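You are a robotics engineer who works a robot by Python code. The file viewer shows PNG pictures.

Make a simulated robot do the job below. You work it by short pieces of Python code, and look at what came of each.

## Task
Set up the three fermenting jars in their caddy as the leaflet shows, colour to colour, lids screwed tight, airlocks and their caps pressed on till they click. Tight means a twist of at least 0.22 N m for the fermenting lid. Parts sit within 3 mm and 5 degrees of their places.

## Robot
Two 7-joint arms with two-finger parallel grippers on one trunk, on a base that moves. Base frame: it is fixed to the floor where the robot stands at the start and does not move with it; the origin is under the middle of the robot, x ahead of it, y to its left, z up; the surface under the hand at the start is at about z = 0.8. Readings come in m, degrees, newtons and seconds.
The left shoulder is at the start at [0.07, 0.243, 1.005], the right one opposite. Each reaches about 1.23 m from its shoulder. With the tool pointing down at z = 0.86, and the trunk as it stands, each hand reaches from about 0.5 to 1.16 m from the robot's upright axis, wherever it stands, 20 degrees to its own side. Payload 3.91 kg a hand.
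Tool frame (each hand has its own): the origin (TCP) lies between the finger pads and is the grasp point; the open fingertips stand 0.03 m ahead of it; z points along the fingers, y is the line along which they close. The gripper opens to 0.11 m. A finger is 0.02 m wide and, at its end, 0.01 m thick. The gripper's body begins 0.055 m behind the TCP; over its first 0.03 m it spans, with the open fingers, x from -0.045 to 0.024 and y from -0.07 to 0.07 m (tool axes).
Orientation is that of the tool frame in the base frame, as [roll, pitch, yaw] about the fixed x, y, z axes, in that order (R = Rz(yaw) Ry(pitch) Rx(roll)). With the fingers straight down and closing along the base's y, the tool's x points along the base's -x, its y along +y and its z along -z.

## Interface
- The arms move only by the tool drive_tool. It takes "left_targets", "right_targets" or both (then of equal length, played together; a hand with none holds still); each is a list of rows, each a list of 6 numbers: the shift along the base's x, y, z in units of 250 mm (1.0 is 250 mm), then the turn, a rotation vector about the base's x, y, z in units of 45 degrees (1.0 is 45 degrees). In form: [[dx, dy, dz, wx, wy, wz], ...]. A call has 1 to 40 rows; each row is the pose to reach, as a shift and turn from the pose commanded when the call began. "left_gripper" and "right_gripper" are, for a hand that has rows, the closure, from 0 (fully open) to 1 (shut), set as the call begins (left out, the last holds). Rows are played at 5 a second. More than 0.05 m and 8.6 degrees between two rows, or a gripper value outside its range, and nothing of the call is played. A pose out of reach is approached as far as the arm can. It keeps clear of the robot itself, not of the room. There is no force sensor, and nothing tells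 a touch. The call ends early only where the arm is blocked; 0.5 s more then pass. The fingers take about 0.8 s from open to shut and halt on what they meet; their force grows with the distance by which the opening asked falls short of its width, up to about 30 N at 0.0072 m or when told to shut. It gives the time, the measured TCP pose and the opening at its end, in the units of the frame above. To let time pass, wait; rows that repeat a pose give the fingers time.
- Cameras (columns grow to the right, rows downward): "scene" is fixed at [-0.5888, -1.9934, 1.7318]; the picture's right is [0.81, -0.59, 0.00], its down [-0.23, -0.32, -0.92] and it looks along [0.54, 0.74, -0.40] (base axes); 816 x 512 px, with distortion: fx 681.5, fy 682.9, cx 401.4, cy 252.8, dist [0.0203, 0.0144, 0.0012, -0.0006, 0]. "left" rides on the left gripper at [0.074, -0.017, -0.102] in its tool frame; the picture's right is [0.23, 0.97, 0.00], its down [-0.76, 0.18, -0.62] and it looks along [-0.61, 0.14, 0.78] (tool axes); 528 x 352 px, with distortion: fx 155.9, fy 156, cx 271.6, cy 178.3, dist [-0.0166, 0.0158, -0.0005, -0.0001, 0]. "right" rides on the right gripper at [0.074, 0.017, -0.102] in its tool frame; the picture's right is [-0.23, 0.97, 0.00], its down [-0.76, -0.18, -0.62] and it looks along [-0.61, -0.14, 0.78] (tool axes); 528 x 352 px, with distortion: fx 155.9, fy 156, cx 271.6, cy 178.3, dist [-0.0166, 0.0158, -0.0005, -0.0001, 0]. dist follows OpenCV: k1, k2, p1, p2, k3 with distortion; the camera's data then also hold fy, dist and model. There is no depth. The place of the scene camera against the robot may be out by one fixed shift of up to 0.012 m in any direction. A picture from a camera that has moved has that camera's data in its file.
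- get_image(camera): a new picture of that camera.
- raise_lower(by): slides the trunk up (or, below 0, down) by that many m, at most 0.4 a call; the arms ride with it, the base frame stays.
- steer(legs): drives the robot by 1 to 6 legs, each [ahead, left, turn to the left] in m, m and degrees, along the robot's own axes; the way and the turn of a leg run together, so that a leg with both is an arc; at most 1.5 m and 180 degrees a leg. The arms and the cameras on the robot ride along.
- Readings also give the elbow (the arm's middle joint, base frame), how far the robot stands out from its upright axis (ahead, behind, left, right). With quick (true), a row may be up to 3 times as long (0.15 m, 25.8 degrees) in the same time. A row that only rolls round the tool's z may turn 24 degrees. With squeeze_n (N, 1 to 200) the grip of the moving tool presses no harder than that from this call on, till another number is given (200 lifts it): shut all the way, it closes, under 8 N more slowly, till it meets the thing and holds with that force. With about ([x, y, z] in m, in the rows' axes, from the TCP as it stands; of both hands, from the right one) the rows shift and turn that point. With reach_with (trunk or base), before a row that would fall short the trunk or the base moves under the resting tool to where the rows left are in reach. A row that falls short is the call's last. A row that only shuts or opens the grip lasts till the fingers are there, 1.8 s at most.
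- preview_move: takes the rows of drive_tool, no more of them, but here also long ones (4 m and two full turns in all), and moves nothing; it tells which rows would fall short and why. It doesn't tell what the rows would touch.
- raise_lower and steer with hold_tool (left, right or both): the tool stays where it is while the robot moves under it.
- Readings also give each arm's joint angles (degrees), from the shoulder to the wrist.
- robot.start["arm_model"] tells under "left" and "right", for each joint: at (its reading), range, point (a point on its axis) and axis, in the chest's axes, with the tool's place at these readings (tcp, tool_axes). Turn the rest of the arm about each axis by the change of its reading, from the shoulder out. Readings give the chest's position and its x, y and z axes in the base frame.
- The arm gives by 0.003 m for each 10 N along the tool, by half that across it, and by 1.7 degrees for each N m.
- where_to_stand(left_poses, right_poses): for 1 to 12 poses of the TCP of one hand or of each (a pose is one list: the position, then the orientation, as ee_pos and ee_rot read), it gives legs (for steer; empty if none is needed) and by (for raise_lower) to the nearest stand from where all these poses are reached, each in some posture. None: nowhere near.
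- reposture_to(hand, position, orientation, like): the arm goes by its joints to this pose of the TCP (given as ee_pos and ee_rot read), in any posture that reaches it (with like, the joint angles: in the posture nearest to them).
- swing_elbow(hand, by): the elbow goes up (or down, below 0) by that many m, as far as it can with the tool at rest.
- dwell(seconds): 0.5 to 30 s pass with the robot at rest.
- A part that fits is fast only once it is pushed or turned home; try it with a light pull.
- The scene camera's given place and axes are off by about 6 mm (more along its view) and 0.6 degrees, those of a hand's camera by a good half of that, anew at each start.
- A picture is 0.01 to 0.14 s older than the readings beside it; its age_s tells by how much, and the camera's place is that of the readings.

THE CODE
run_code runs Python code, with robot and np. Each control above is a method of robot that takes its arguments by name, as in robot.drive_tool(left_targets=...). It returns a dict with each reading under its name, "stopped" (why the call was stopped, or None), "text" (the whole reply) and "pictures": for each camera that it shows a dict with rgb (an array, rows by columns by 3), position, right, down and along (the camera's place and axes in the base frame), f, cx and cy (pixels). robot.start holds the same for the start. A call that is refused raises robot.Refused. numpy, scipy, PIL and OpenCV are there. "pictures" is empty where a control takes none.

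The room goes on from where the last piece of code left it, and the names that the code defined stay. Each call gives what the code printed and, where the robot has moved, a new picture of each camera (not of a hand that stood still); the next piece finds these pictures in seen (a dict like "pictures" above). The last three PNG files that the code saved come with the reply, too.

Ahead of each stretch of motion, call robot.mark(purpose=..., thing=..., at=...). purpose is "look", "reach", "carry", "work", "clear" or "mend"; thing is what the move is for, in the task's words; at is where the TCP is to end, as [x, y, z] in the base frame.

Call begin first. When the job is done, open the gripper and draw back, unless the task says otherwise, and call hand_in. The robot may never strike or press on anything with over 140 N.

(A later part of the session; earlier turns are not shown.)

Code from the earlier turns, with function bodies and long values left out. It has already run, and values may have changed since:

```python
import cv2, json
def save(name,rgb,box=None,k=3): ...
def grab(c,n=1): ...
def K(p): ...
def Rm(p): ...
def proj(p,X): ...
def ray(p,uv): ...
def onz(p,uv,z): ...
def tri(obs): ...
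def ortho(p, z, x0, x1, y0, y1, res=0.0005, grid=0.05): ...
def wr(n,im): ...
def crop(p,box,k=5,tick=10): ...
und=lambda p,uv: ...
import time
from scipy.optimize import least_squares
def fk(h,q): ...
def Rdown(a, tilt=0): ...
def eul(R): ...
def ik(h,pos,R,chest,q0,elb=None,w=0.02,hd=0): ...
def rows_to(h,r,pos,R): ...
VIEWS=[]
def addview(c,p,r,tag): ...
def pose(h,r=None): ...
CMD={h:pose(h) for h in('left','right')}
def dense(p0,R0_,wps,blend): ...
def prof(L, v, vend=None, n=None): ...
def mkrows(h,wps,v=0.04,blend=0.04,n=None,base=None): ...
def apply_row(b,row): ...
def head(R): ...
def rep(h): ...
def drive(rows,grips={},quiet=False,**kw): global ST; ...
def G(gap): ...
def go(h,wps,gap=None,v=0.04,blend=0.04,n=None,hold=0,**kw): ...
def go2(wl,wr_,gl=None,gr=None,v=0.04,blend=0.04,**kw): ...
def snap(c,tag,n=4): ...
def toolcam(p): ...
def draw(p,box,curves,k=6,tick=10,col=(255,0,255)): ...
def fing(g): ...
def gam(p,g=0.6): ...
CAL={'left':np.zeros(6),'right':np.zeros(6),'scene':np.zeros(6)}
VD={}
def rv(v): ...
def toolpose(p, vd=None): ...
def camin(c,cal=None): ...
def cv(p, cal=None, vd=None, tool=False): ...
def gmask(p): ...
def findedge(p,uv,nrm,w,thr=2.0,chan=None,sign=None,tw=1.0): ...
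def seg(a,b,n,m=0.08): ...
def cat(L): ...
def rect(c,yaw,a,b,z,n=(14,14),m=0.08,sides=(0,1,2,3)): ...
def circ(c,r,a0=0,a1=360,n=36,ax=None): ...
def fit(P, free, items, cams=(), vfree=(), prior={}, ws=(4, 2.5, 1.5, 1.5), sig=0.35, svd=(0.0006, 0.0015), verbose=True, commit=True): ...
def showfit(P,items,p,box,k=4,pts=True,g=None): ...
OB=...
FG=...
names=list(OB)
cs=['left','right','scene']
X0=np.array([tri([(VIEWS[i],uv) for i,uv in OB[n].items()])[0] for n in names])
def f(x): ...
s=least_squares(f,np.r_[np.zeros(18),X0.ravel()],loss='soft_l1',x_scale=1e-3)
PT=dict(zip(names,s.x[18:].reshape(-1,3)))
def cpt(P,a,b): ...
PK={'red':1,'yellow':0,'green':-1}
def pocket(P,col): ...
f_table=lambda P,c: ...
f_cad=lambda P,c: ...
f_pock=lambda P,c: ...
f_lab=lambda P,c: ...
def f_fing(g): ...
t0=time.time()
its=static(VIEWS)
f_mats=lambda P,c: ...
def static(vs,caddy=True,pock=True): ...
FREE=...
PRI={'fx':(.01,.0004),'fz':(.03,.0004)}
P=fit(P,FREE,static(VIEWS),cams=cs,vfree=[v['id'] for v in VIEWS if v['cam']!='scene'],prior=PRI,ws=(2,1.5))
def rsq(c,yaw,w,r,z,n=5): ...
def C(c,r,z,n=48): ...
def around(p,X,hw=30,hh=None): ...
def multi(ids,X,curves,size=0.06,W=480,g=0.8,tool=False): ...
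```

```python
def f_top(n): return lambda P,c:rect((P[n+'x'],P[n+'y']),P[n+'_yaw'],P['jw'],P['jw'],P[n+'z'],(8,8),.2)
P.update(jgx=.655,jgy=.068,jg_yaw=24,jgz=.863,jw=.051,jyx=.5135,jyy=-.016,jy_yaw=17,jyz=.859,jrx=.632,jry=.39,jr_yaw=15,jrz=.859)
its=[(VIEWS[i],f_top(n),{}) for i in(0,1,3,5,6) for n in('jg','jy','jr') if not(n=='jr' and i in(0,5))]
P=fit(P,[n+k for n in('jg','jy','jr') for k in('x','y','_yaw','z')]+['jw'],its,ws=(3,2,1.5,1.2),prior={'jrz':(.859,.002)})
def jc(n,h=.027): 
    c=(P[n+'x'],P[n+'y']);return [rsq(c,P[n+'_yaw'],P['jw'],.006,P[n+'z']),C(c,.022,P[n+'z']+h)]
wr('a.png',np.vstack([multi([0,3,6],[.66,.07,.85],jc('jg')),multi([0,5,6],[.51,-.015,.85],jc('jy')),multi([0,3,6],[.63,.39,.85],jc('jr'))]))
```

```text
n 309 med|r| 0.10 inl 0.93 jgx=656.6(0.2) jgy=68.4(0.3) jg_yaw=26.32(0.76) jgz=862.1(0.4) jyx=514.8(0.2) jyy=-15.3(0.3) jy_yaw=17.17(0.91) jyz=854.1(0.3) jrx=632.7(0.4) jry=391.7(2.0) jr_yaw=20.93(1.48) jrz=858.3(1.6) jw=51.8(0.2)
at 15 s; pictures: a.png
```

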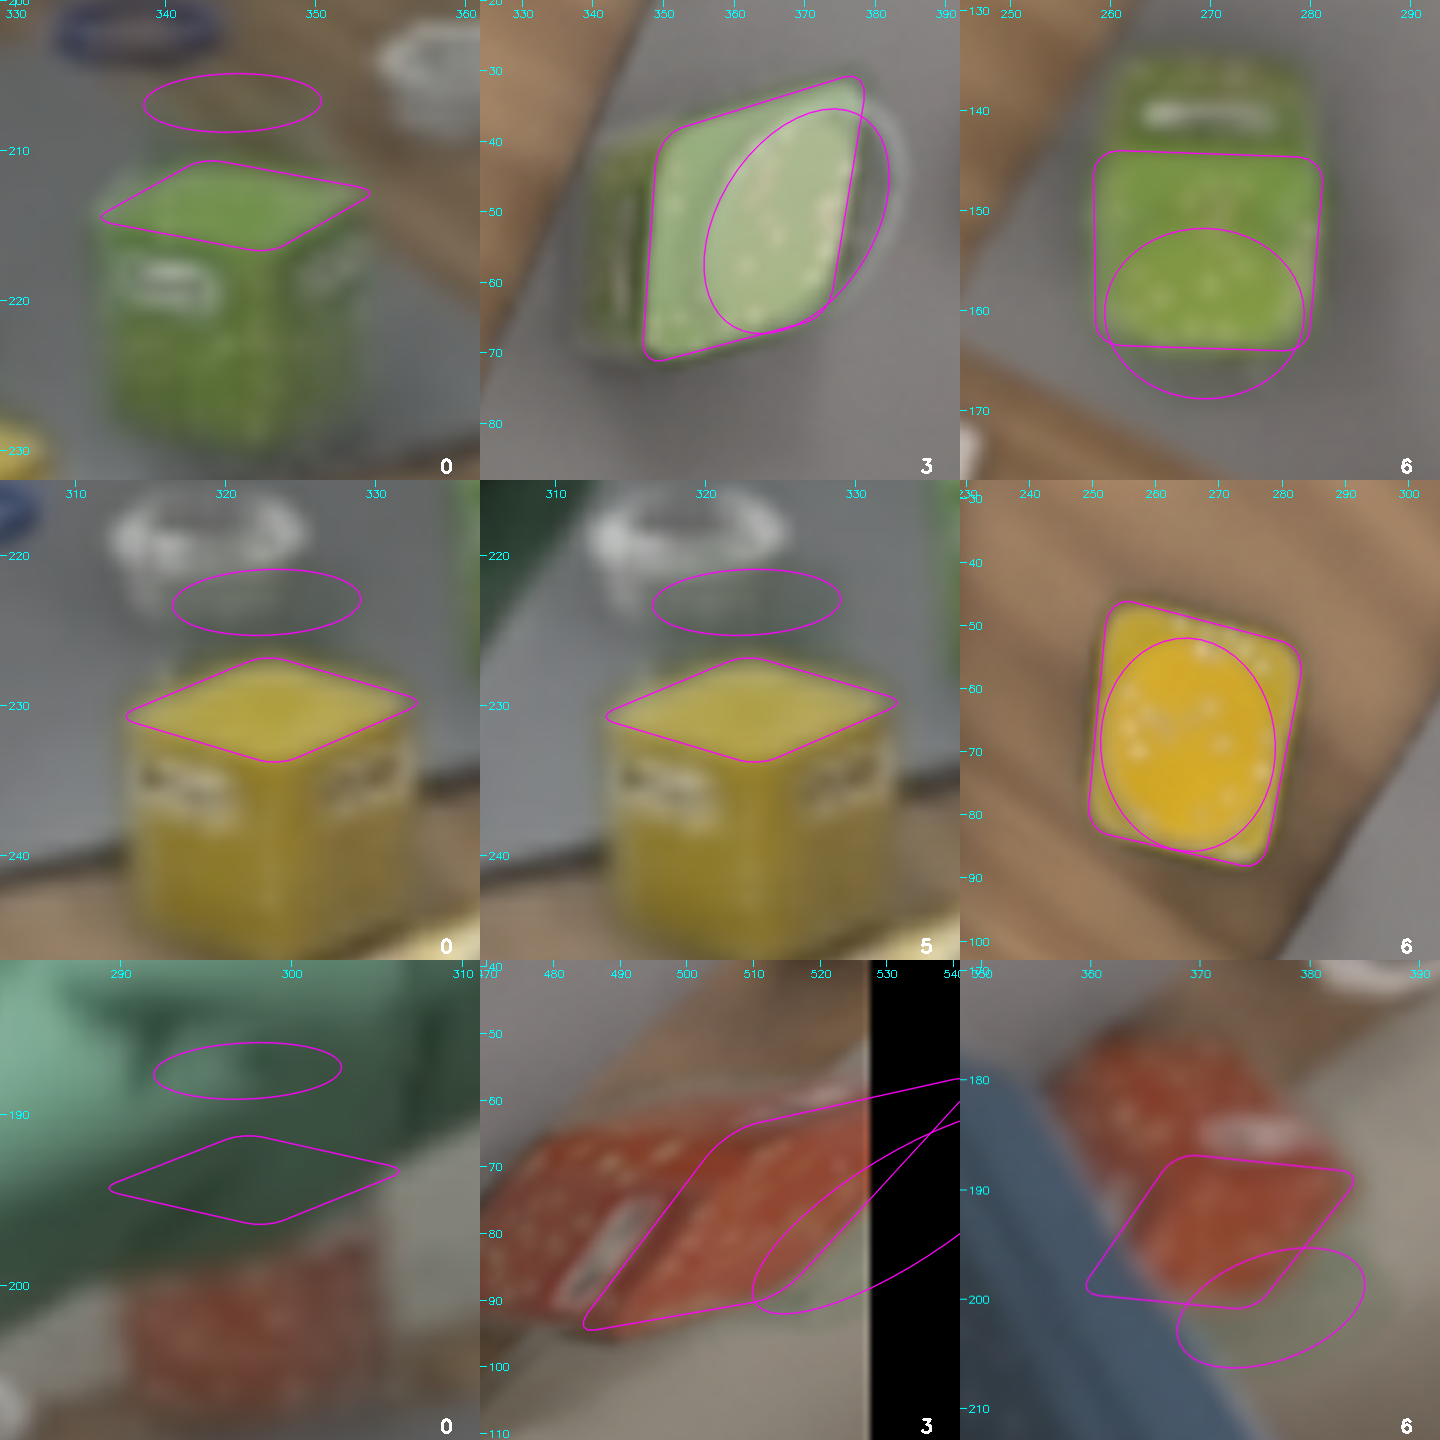

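```python
robot.mark(purpose='reach',thing='green fermenting jar',at=[0.6566,0.0684,0.872])
go('left',[([P['jgx'],P['jgy'],0.955],Rdown(P['jg_yaw']))],gap=0.088)
p=snap('left','pre_jg');print(p['id'],np.round((toolpose(p) and p['_tp2'][0]-CMD['left'][0])*1e3,1))
wr('a.png',draw(gam(cv(p),.8),(130,0,430,230),jc('jg',.031),5,20))
```

```text
left t 17.0 p [0.6553 0.0673 0.9577] hd 26.50 zax [-0.0062  0.0008] gap 0.0883 | meas-cmd mm [-1.3 -1.1  2.7] deg [0.05 0.36 0.18] | q [  84.   67.  -82.  101.  -92.   92. -120.] el [0.21 0.31 1.13] 
7 [-1.3 -0.4  2. ]
at 17 s; pictures: scene, left, a.png
```

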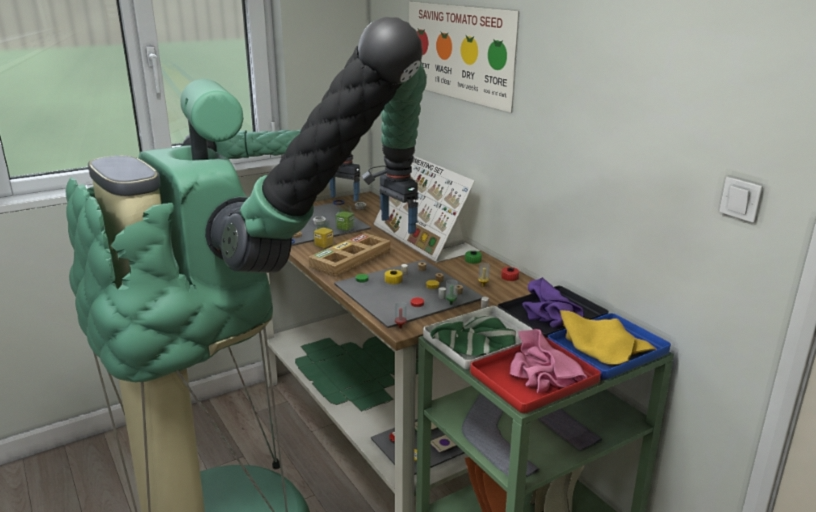

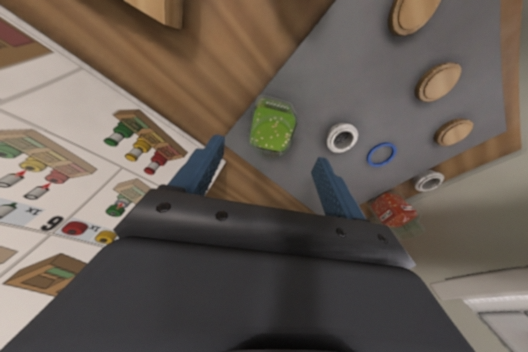

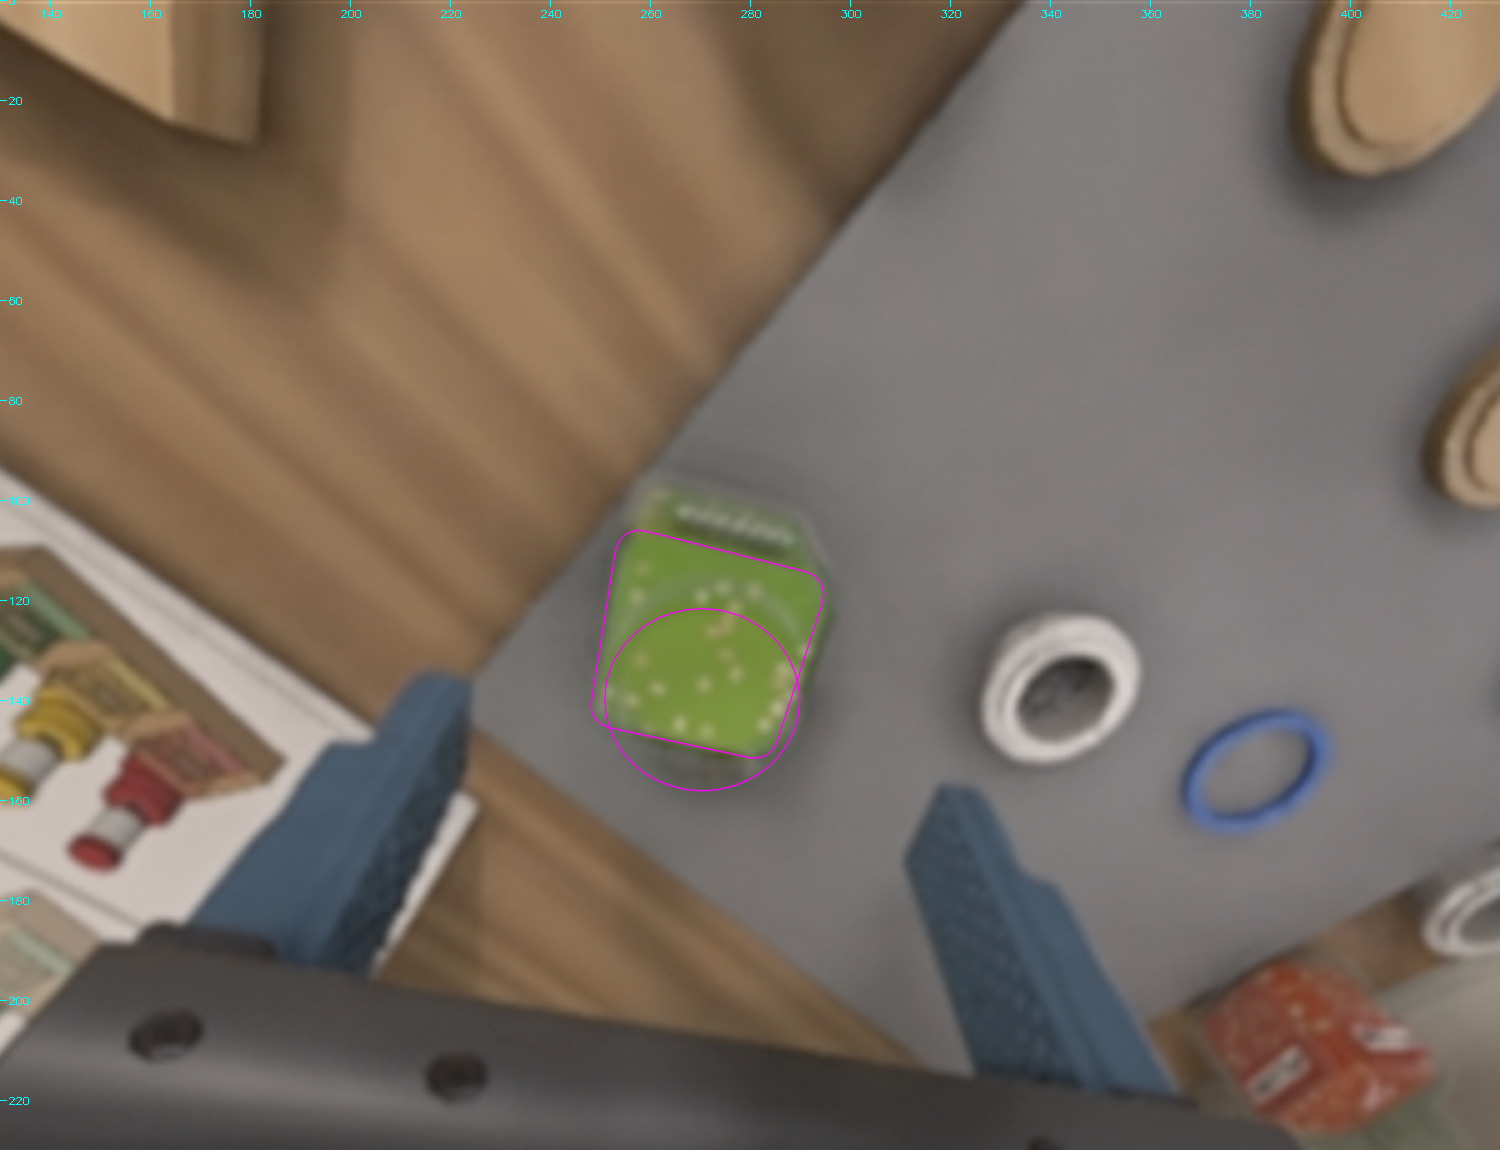

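```python
def rebase(h,dp,dr=(0,0,0)): CMD[h]=(CMD[h][0]+np.array(dp)*1e-3,rv(np.radians(dr))@CMD[h][1])
rebase('left',[-.9,-.6,2.3],[.03,.1,.18])
HV=lambda: [v['id'] for v in VIEWS if v['cam']!='scene']
its=static(VIEWS)+[(VIEWS[i],f_top('jg'),{}) for i in(0,1,3,6,7)]
P=fit(P,FREE+['jgx','jgy','jg_yaw','jgz','jw'],its,cams=cs,vfree=HV(),prior=PRI,ws=(2,1.5))
print(np.round(VD[7][:3]*1e3,1))
J=np.array([P['jgx'],P['jgy']])
go('left',[([*J,0.872],Rdown(P['jg_yaw']))],v=0.03)
go('left',[(CMD['left'][0],None)],gap=0.0,n=1,squeeze_n=25)
p=snap('left','grip_jg')
wr('a.png',draw(gam(cv(p),.8),(170,60,380,230),jc('jg',.027),6,20))
```

```text
n 2214 med|r| 0.11 inl 0.93 zm=803.6(0.8) t_yaw=-4.13(0.07) ma=338.7(0.6) mb=328.7(0.8) ma2=338.9(0.5) mb2=329.7(0.5) mLx=587.0(0.7) mLy=203.9(0.8) mRx=537.2(0.6) mRy=-485.1(0.4) cx=528.9(0.5) cy=-172.0(0.4) c_yaw=15.03(0.10) cz=836.0(0.7) ca=280.7(0.5) cb=120.4(0.2) pw=60.1(0.2) pp=88.1(0.2) po=-11.9(0.1) fx=9.6(0.1) fz=29.8(0.4) jgx=655.9(0.5) jgy=68.6(0.5) jg_yaw=26.04(0.59) jgz=862.0(0.8) jw=51.6(0.2)
 cal left [-0.2 -0.6  2.2] [-0.1  -0.28  0.14] sd [0.3 0.4 0.4] [0.1  0.09 0.06]
 cal right [4.1 0.5 9.6] [ 0.44 -0.   -0.07] sd [0.2 0.4 0.4] [0.11 0.08 0.06]
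 cal scene [ 0.7  3.2 -2.6] [-0.28 -0.1   0.11] sd [3.  2.3 3.7] [0.05 0.08 0.06]
[ 0.4 -0.2 -0.7]
left t 18.4 p [0.6562 0.0686 0.8721] hd 26.00 zax [ 0.0039 -0.    ] gap 0.0883 | meas-cmd mm [ 0.3 -0.   0.1] deg [-0.   -0.22 -0.04] | q [  81.   67.  -87.  100.  -95.   84. -121.] el [0.21 0.31 1.12] 
left t 19.7 p [0.6563 0.0686 0.8719] hd 25.90 zax [-0.     -0.0039] gap 0.0578 | meas-cmd mm [ 0.4 -0.  -0.1] deg [-0.22  0.   -0.14] | q [  81.   67.  -87.  100.  -95.   85. -121.] el [0.21 0.31 1.12]
at 20 s; pictures: scene, left, a.png
```

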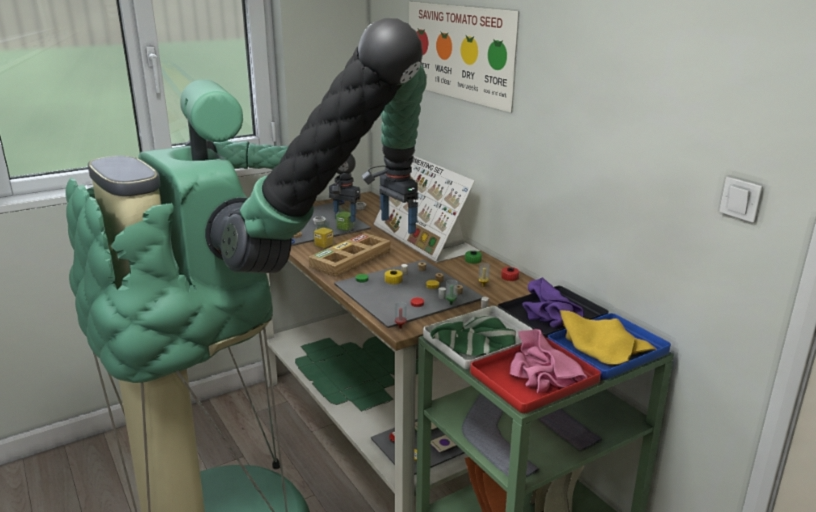

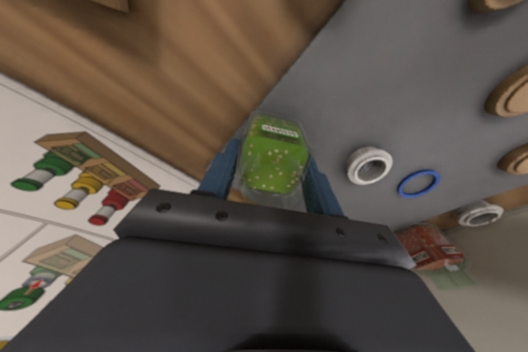

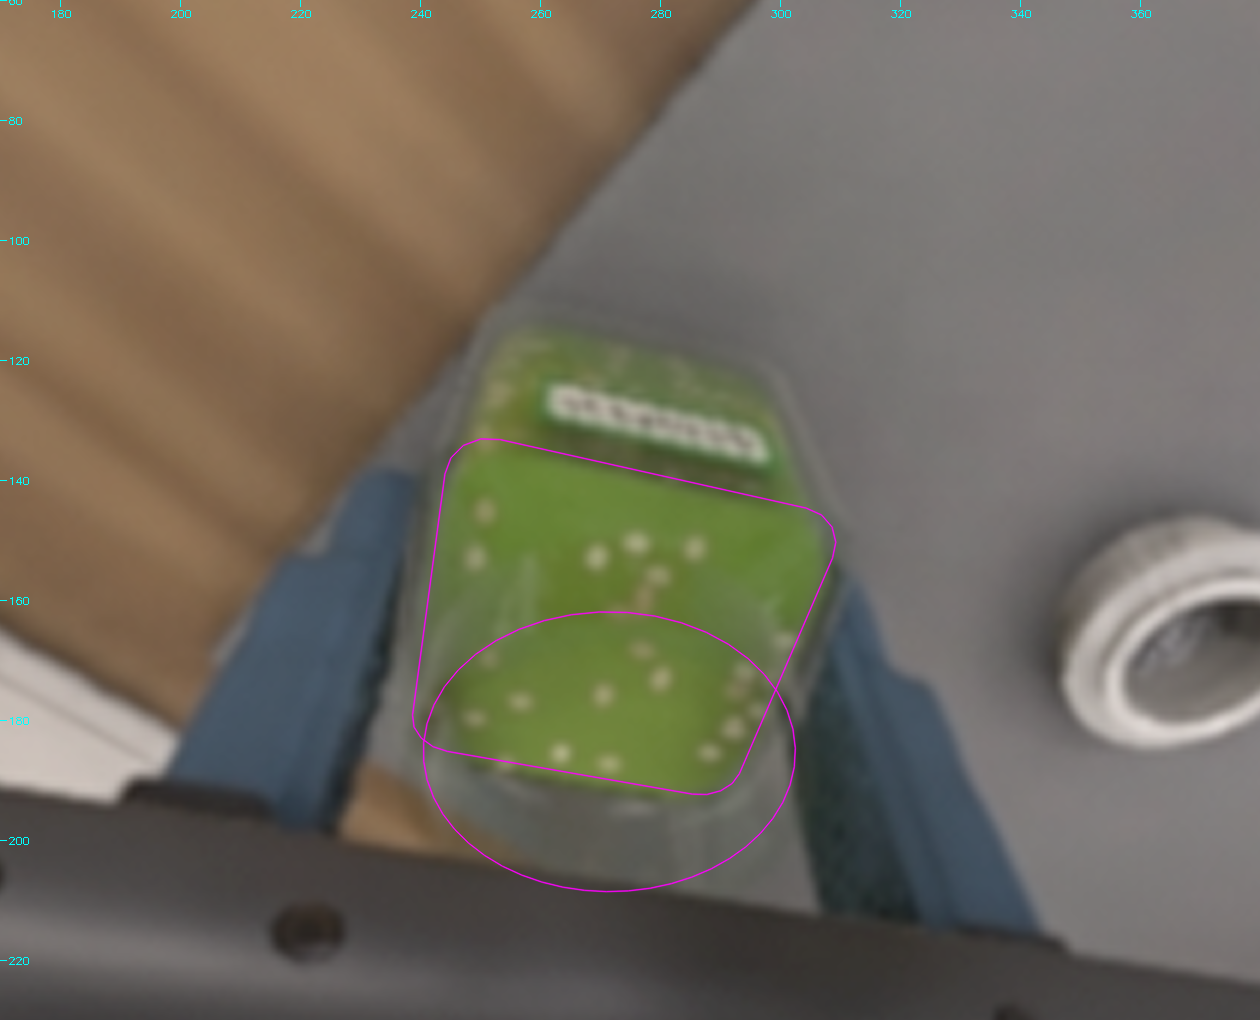

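```python
FL=np.diag([-1.,1,-1])
def inhand(fn):
    def f(P,c):
        X,T=fn(P,FL@c);return X@FL,T@FL
    return f
P.update(hx=0.,hy=0.,h_yaw=0.,hz=-.010)
its=[(p,inhand(f_top('h')),{'tool':True,'nomask':True})]
P=fit(P,['hx','hy','h_yaw','hz'],its,ws=(2,1.5),prior={'hz':(-.010,.0007)})
robot.mark(purpose='carry',thing='green fermenting jar',at=[*pocket(P,'green'),0.876])
pk=pocket(P,'green');print(pk)
go('left',[([*J,0.985],None),([*pk,0.985],Rdown(P['c_yaw'])),([*pk,0.922],None)],v=0.04,blend=0.07)
p=snap('left','pre_pg')
P=fit(P,['hx','hy','h_yaw','hz'],[(p,inhand(f_top('h')),{'tool':True,'nomask':True})],ws=(2,1.5),prior={'hz':(-.010,.0007)})
its=static([p])
wr('a.png',showfit(P,its,p,(100,0,440,230),4.5,False))
```

```text
n 29 med|r| 0.21 inl 0.79 hx=0.5(0.3) hy=-0.7(0.2) h_yaw=-0.20(0.79) hz=-10.1(0.5)
[ 0.4468 -0.2064]
left t 23.4 p [ 0.4468 -0.2074  0.9238] hd 14.80 zax [-0.0017 -0.0004] gap 0.0578 | meas-cmd mm [-0.  -1.   1.8] deg [-0.03  0.1  -0.23] | q [ 82.  59. -86. 135. -95.  91. -90.] el [0.28 0.26 1.12] 
n 29 med|r| 0.18 inl 0.83 hx=0.6(0.3) hy=-1.5(0.2) h_yaw=-0.08(0.80) hz=-10.2(0.5)
at 23 s; pictures: scene, left, a.png
```

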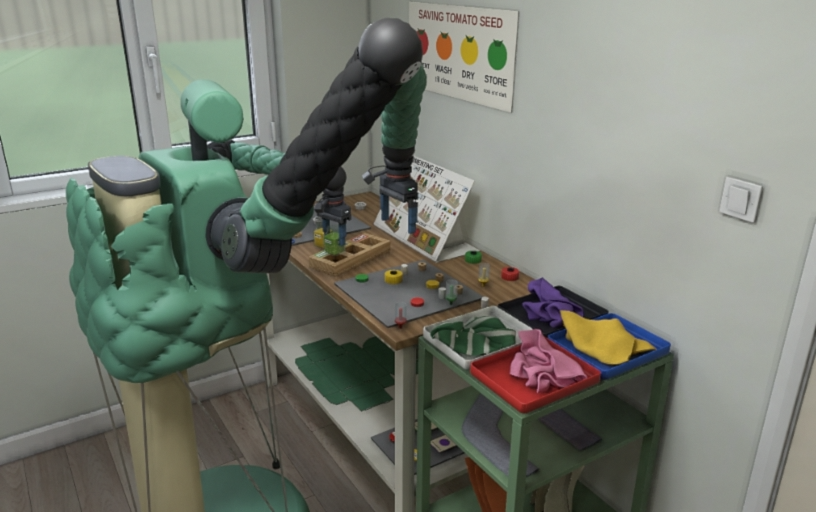

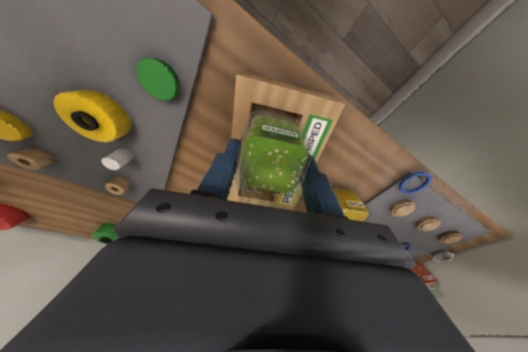

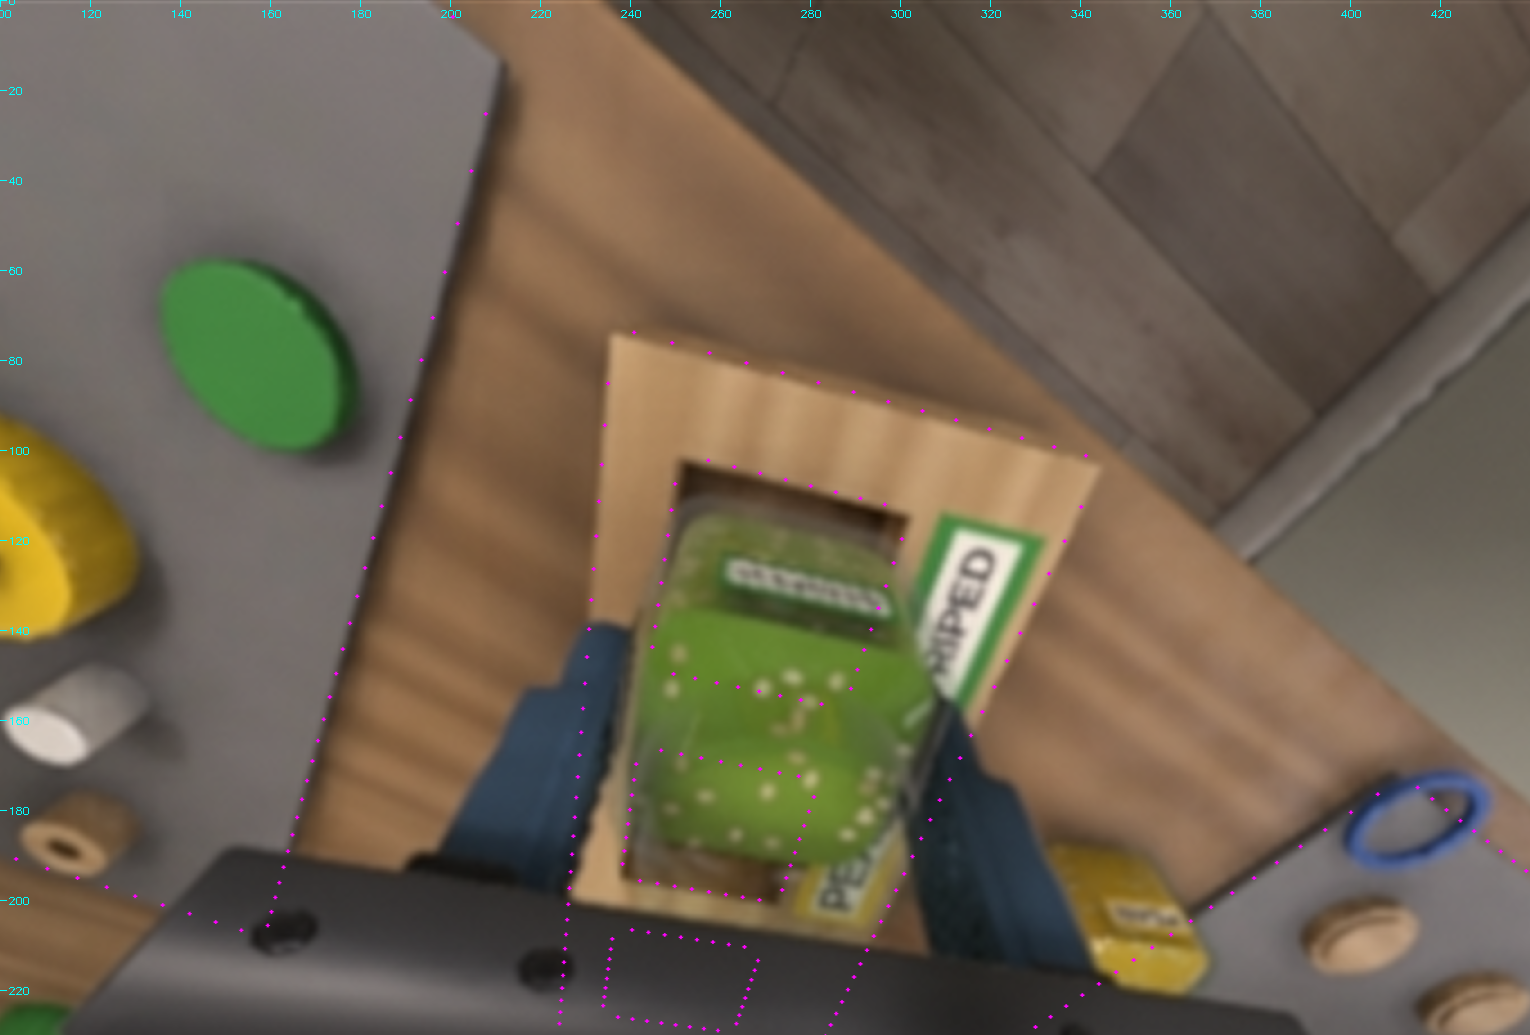

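```python
def holdmask(p,r,z0,z1,sq=False):
    m=gmask(p);q=cv(p,tool=True)
    B=np.vstack([(rsq((0,0),0,2*r,.005,z) if sq else C((0,0),r,z)) for z in(z0,z1)])@FL
    mm=np.zeros_like(m);cv2.fillConvexPoly(mm,cv2.convexHull(np.round(proj(q,B)).astype(np.int32)),1)
    p['_m']=m|cv2.dilate(mm,np.ones((5,5),np.uint8))
holdmask(VIEWS[8],.029,-.069,.02,True);holdmask(VIEWS[9],.029,-.069,.02,True)
its=static(VIEWS)
P=fit(P,FREE,its,cams=cs,vfree=HV(),prior=PRI,ws=(2,1.5))
def vrep(i):
    v=VIEWS[i];t,R=toolpose(v);print(i,v['tag'],'fit-reading',np.round((t-v['tcp'])*1e3,1),'fit-campose',np.round((t-v['_tp2'][0])*1e3,1),'tool',t,'hd %.2f'%head(R),'tilt',np.round(np.degrees(R[:2,2]),2))
for i in HV(): vrep(i)
print(pocket(P,'green'),CMD['left'][0])
q=cv(p,tool=True)
cs_=[rsq((0,0),0,.058,.006,-.069)@FL,rsq((0,0),0,.0516,.005,-.010)@FL,rsq((0,0),0,.058,.006,-.005)@FL]
wr('a.png',draw(gam(q,.8),(220,90,330,215),cs_,9,10))
```

```text
n 2196 med|r| 0.12 inl 0.93 zm=804.0(0.6) t_yaw=-4.10(0.07) ma=338.6(0.5) mb=328.8(0.7) ma2=339.0(0.5) mb2=329.8(0.5) mLx=587.0(0.6) mLy=204.1(0.6) mRx=537.5(0.5) mRy=-484.7(0.4) cx=529.1(0.4) cy=-171.8(0.3) c_yaw=15.05(0.08) cz=836.5(0.6) ca=280.6(0.4) cb=120.4(0.2) pw=60.1(0.2) pp=88.2(0.2) po=-11.9(0.1) fx=9.6(0.1) fz=29.8(0.4)
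 cal left [-0.4 -0.6  2.2] [-0.12 -0.34  0.14] sd [0.2 0.3 0.4] [0.08 0.07 0.05]
 cal right [4.1 0.4 9.6] [ 0.45 -0.03 -0.08] sd [0.2 0.4 0.4] [0.1  0.08 0.06]
 cal scene [ 1.   2.5 -3. ] [-0.27 -0.09  0.14] sd [2.9 2.2 3.5] [0.05 0.07 0.05]
1 start fit-reading [ 0.3 -0.5 -0.1] fit-campose [-0.5  0.1  0.1] tool [ 0.7752 -0.0912  1.1574] hd 0.01 tilt [0.04 0.07]
2 start fit-reading [-0.1 -0.6  0.6] fit-campose [0.3 1.2 0.5] tool [ 0.4039 -0.6201  1.1151] hd -0.00 tilt [-0.05  0.09]
3 start2 fit-reading [0.5 0.7 0.3] fit-campose [-0.3 -0.9 -0.2] tool [ 0.7745 -0.0875  1.1567] hd 0.12 tilt [-0.    0.01]
4 start2 fit-reading [0.5 0.7 0.7] fit-campose [-0.1 -0.2 -1. ] tool [ 0.4044 -0.616   1.1149] hd 0.08 tilt [-0.12  0.02]
6 overjars fit-reading [0.1 0.5 0.8] fit-campose [0.  0.  0.4] tool [0.5596 0.0197 1.083 ] hd 15.22 tilt [0.09 0.03]
7 pre_jg fit-reading [ 0.4  0.4 -0.9] fit-campose [ 0.3 -0.3 -0.2] tool [0.6557 0.0677 0.9568] hd 26.50 tilt [-0.27  0.03]
8 grip_jg fit-reading [ 0.2 -0.6 -0.3] fit-campose [-0.3 -0.2 -0.4] tool [0.6565 0.068  0.8716] hd 25.90 tilt [ 0.06 -0.23]
9 pre_pg fit-reading [-0.7  0.3 -0.7] fit-campose [-0.7 -0.6  0.2] tool [ 0.4461 -0.2071  0.9231] hd 14.74 tilt [-0.12  0.01]
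[ 0.447  -0.2062] [ 0.4468 -0.2064  0.922 ]
at 23 s; pictures: a.png
```

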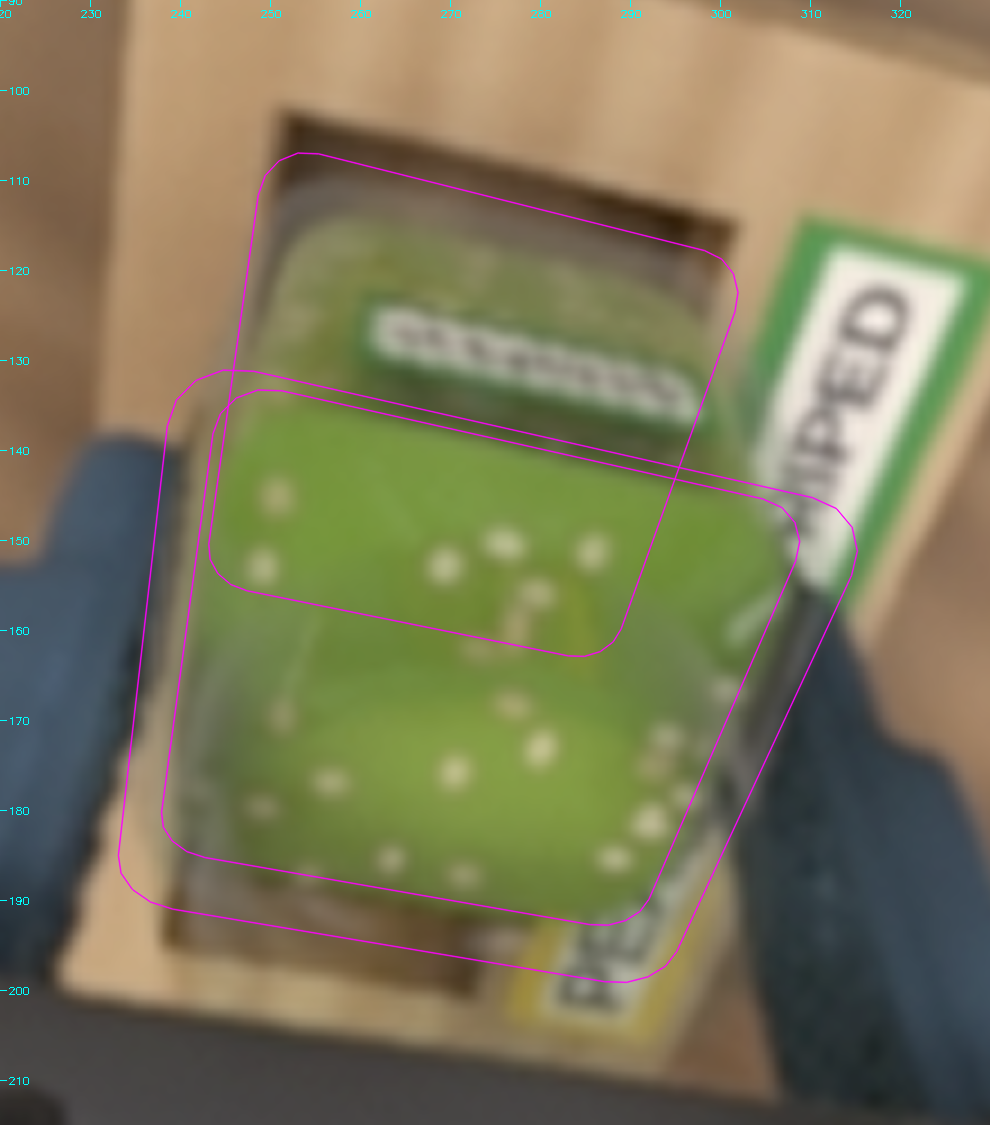

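```python
cs_=[rsq(pocket(P,k),P['c_yaw'],P['pw'],.0005,z) for k in PK for z in(P['cz'],)]
ims=[]
for z in(.806,.812):
    c2=[rsq(pocket(P,k),P['c_yaw'],P['pw'],.0005,z) for k in PK]+[rsq((P['cx'],P['cy']),0,.001,.0001,z)]
    ims.append(np.hstack([draw(gam(cv(VIEWS[6]),.7),(120,0,230,125),c2,5),draw(gam(cv(VIEWS[4]),.7),(430,20,528,145),c2,5)]))
wr('a.png',np.vstack(ims))
```

```text
at 23 s; pictures: a.png
```

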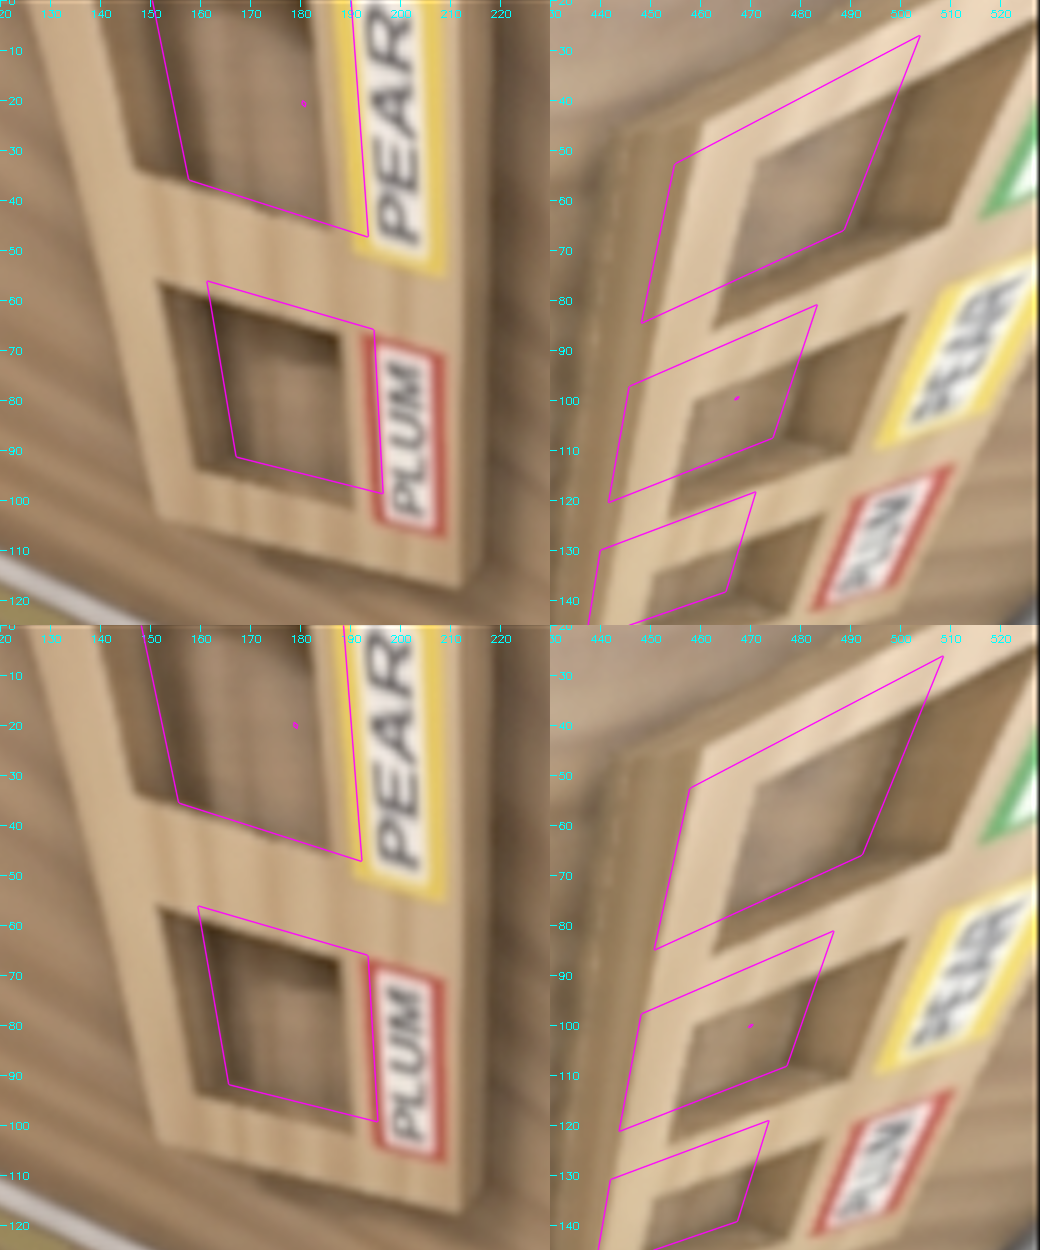

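```python
def dz(h): return (pose(h)[0]-CMD[h][0])[2]*1e3
tgt=CMD['left'][0][:2]+[.0004,.0008];Rg=Rdown(15.3)
go('left',[([*tgt,0.912],Rg),([*tgt,0.896],Rg)],v=0.009)
if dz('left')<3.5:
    go('left',[([*tgt,0.8725],Rg)],v=0.009)
p=snap('left','in_pg');holdmask(p,.029,-.069,.02,True)
P=fit(P,['hx','hy','h_yaw','hz'],[(p,inhand(f_top('h')),{'tool':True,'nomask':True})],ws=(2,1.5),prior={'hz':(-.010,.002)})
wr('a.png',showfit(P,static([p]),p,(100,0,440,230),4.5,False))
```

```text
left t 24.6 p [ 0.4454 -0.207   0.8978] hd 15.30 zax [-0.0021  0.0012] gap 0.0578 | meas-cmd mm [-1.8 -1.4  1.8] deg [ 0.07  0.12 -0.  ] | q [ 80.  59. -87. 134. -98.  89. -90.] el [0.28 0.26 1.1 ] 
left t 25.9 p [ 0.4478 -0.2063  0.8764] hd 15.10 zax [ 0.0005 -0.0017] gap 0.0578 | meas-cmd mm [ 0.6 -0.7  3.9] deg [-0.1  -0.03 -0.2 ] | q [  78.   59.  -88.  134. -100.   88.  -90.] el [0.27 0.27 1.09] 
n 29 med|r| 0.22 inl 0.83 hx=1.0(0.3) hy=-1.4(0.2) h_yaw=0.27(0.77) hz=-11.2(0.6)
at 26 s; pictures: scene, left, a.png
```

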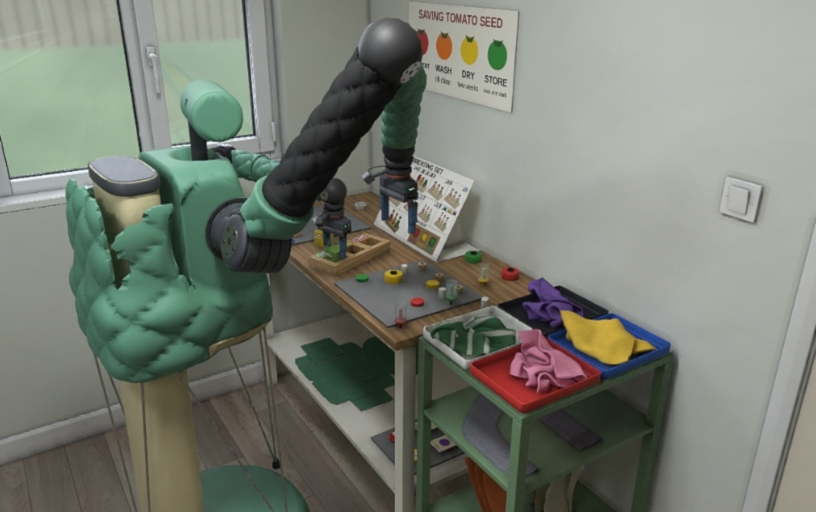

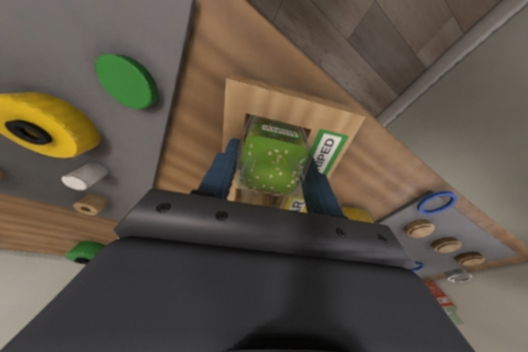

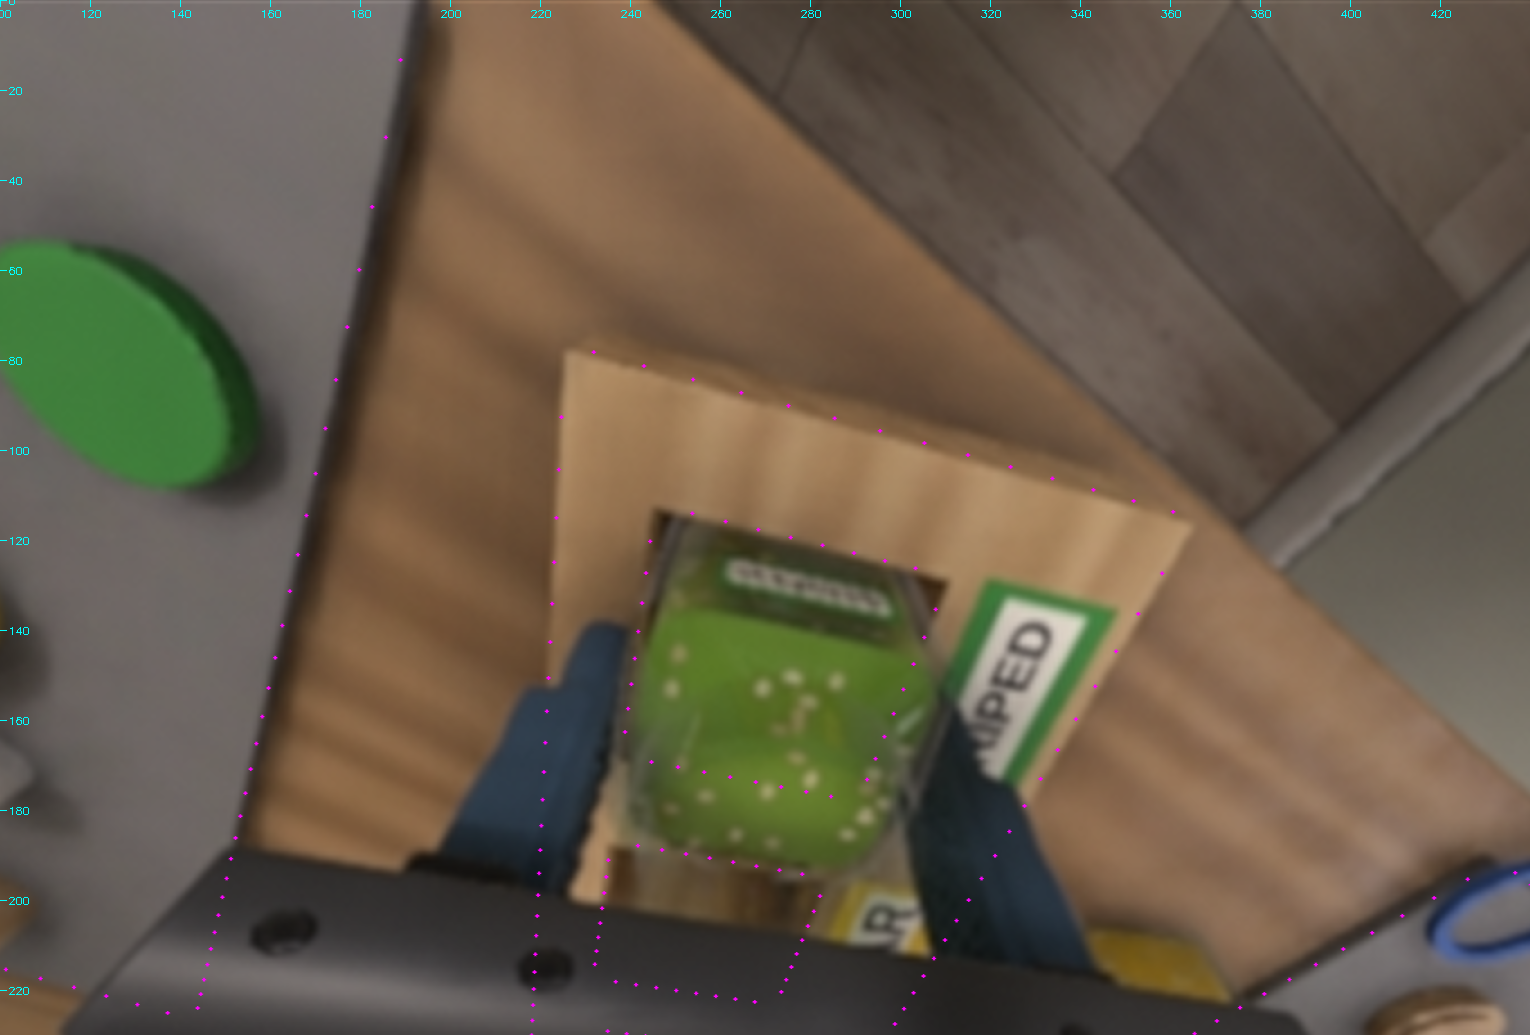

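```python
robot.mark(purpose='clear',thing='green fermenting jar',at=[*tgt,0.95])
go('left',[([*tgt,0.8745],None)],gap=0.088,n=2,quiet=True)
robot.mark(purpose='reach',thing='yellow fermenting jar',at=[P['jyx'],P['jyy'],0.868])
go('left',[([*tgt,0.965],None),([P['jyx'],P['jyy'],0.965],Rdown(P['jy_yaw'])),([P['jyx'],P['jyy'],0.94],None)],blend=0.035)
p=snap('left','pre_jy')
its=static(VIEWS[:10])+static(VIEWS[10:],pock=False)+[(VIEWS[i],f_top('jy'),{}) for i in(0,5,6,p['id'])]
P=fit(P,FREE+['jyx','jyy','jy_yaw','jyz'],its,cams=cs,vfree=HV(),prior=PRI,ws=(2,1.5))
vrep(10);vrep(11)
wr('a.png',draw(gam(cv(p),.8),(0,0,430,230),jc('jy',.031),3.5,20))
```

```text
left t 29.3 p [ 0.5135 -0.0158  0.9402] hd 17.00 zax [0.0017 0.0005] gap 0.0881 | meas-cmd mm [-1.3 -0.5  0.2] deg [ 0.03 -0.1  -0.17] | q [  81.   74.  -82.  123.  -93.   90. -114.] el [0.15 0.34 1.13] 
n 2534 med|r| 0.12 inl 0.93 zm=804.4(0.6) t_yaw=-4.08(0.06) ma=338.2(0.4) mb=328.5(0.6) ma2=338.9(0.5) mb2=329.7(0.4) mLx=586.7(0.5) mLy=203.7(0.5) mRx=537.4(0.5) mRy=-484.5(0.3) cx=528.9(0.3) cy=-171.8(0.3) c_yaw=15.04(0.07) cz=836.8(0.6) ca=280.5(0.3) cb=120.4(0.2) pw=60.1(0.2) pp=88.1(0.2) po=-11.9(0.1) fx=9.5(0.1) fz=29.8(0.4) jyx=514.2(0.4) jyy=-15.4(0.3) jy_yaw=16.98(0.62) jyz=855.4(0.6)
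 cal left [-0.4 -0.4  2.2] [-0.19 -0.35  0.17] sd [0.2 0.3 0.4] [0.07 0.06 0.05]
 cal right [4.  0.5 9.5] [ 0.43 -0.04 -0.09] sd [0.2 0.4 0.4] [0.09 0.07 0.06]
 cal scene [ 0.6  2.1 -1.8] [-0.27 -0.09  0.14] sd [2.8 2.2 3.4] [0.05 0.07 0.05]
10 in_pg fit-reading [-0.9 -0.2 -0. ] fit-campose [-0.4 -0.  -1.1] tool [ 0.4469 -0.2065  0.8764] hd 15.21 tilt [-0.04 -0.11]
11 pre_jy fit-reading [1.  0.2 0. ] fit-campose [ 0.  -0.3 -0. ] tool [ 0.5145 -0.0156  0.9402] hd 17.05 tilt [ 0.15 -0.03]
at 29 s; pictures: scene, left, a.png
```

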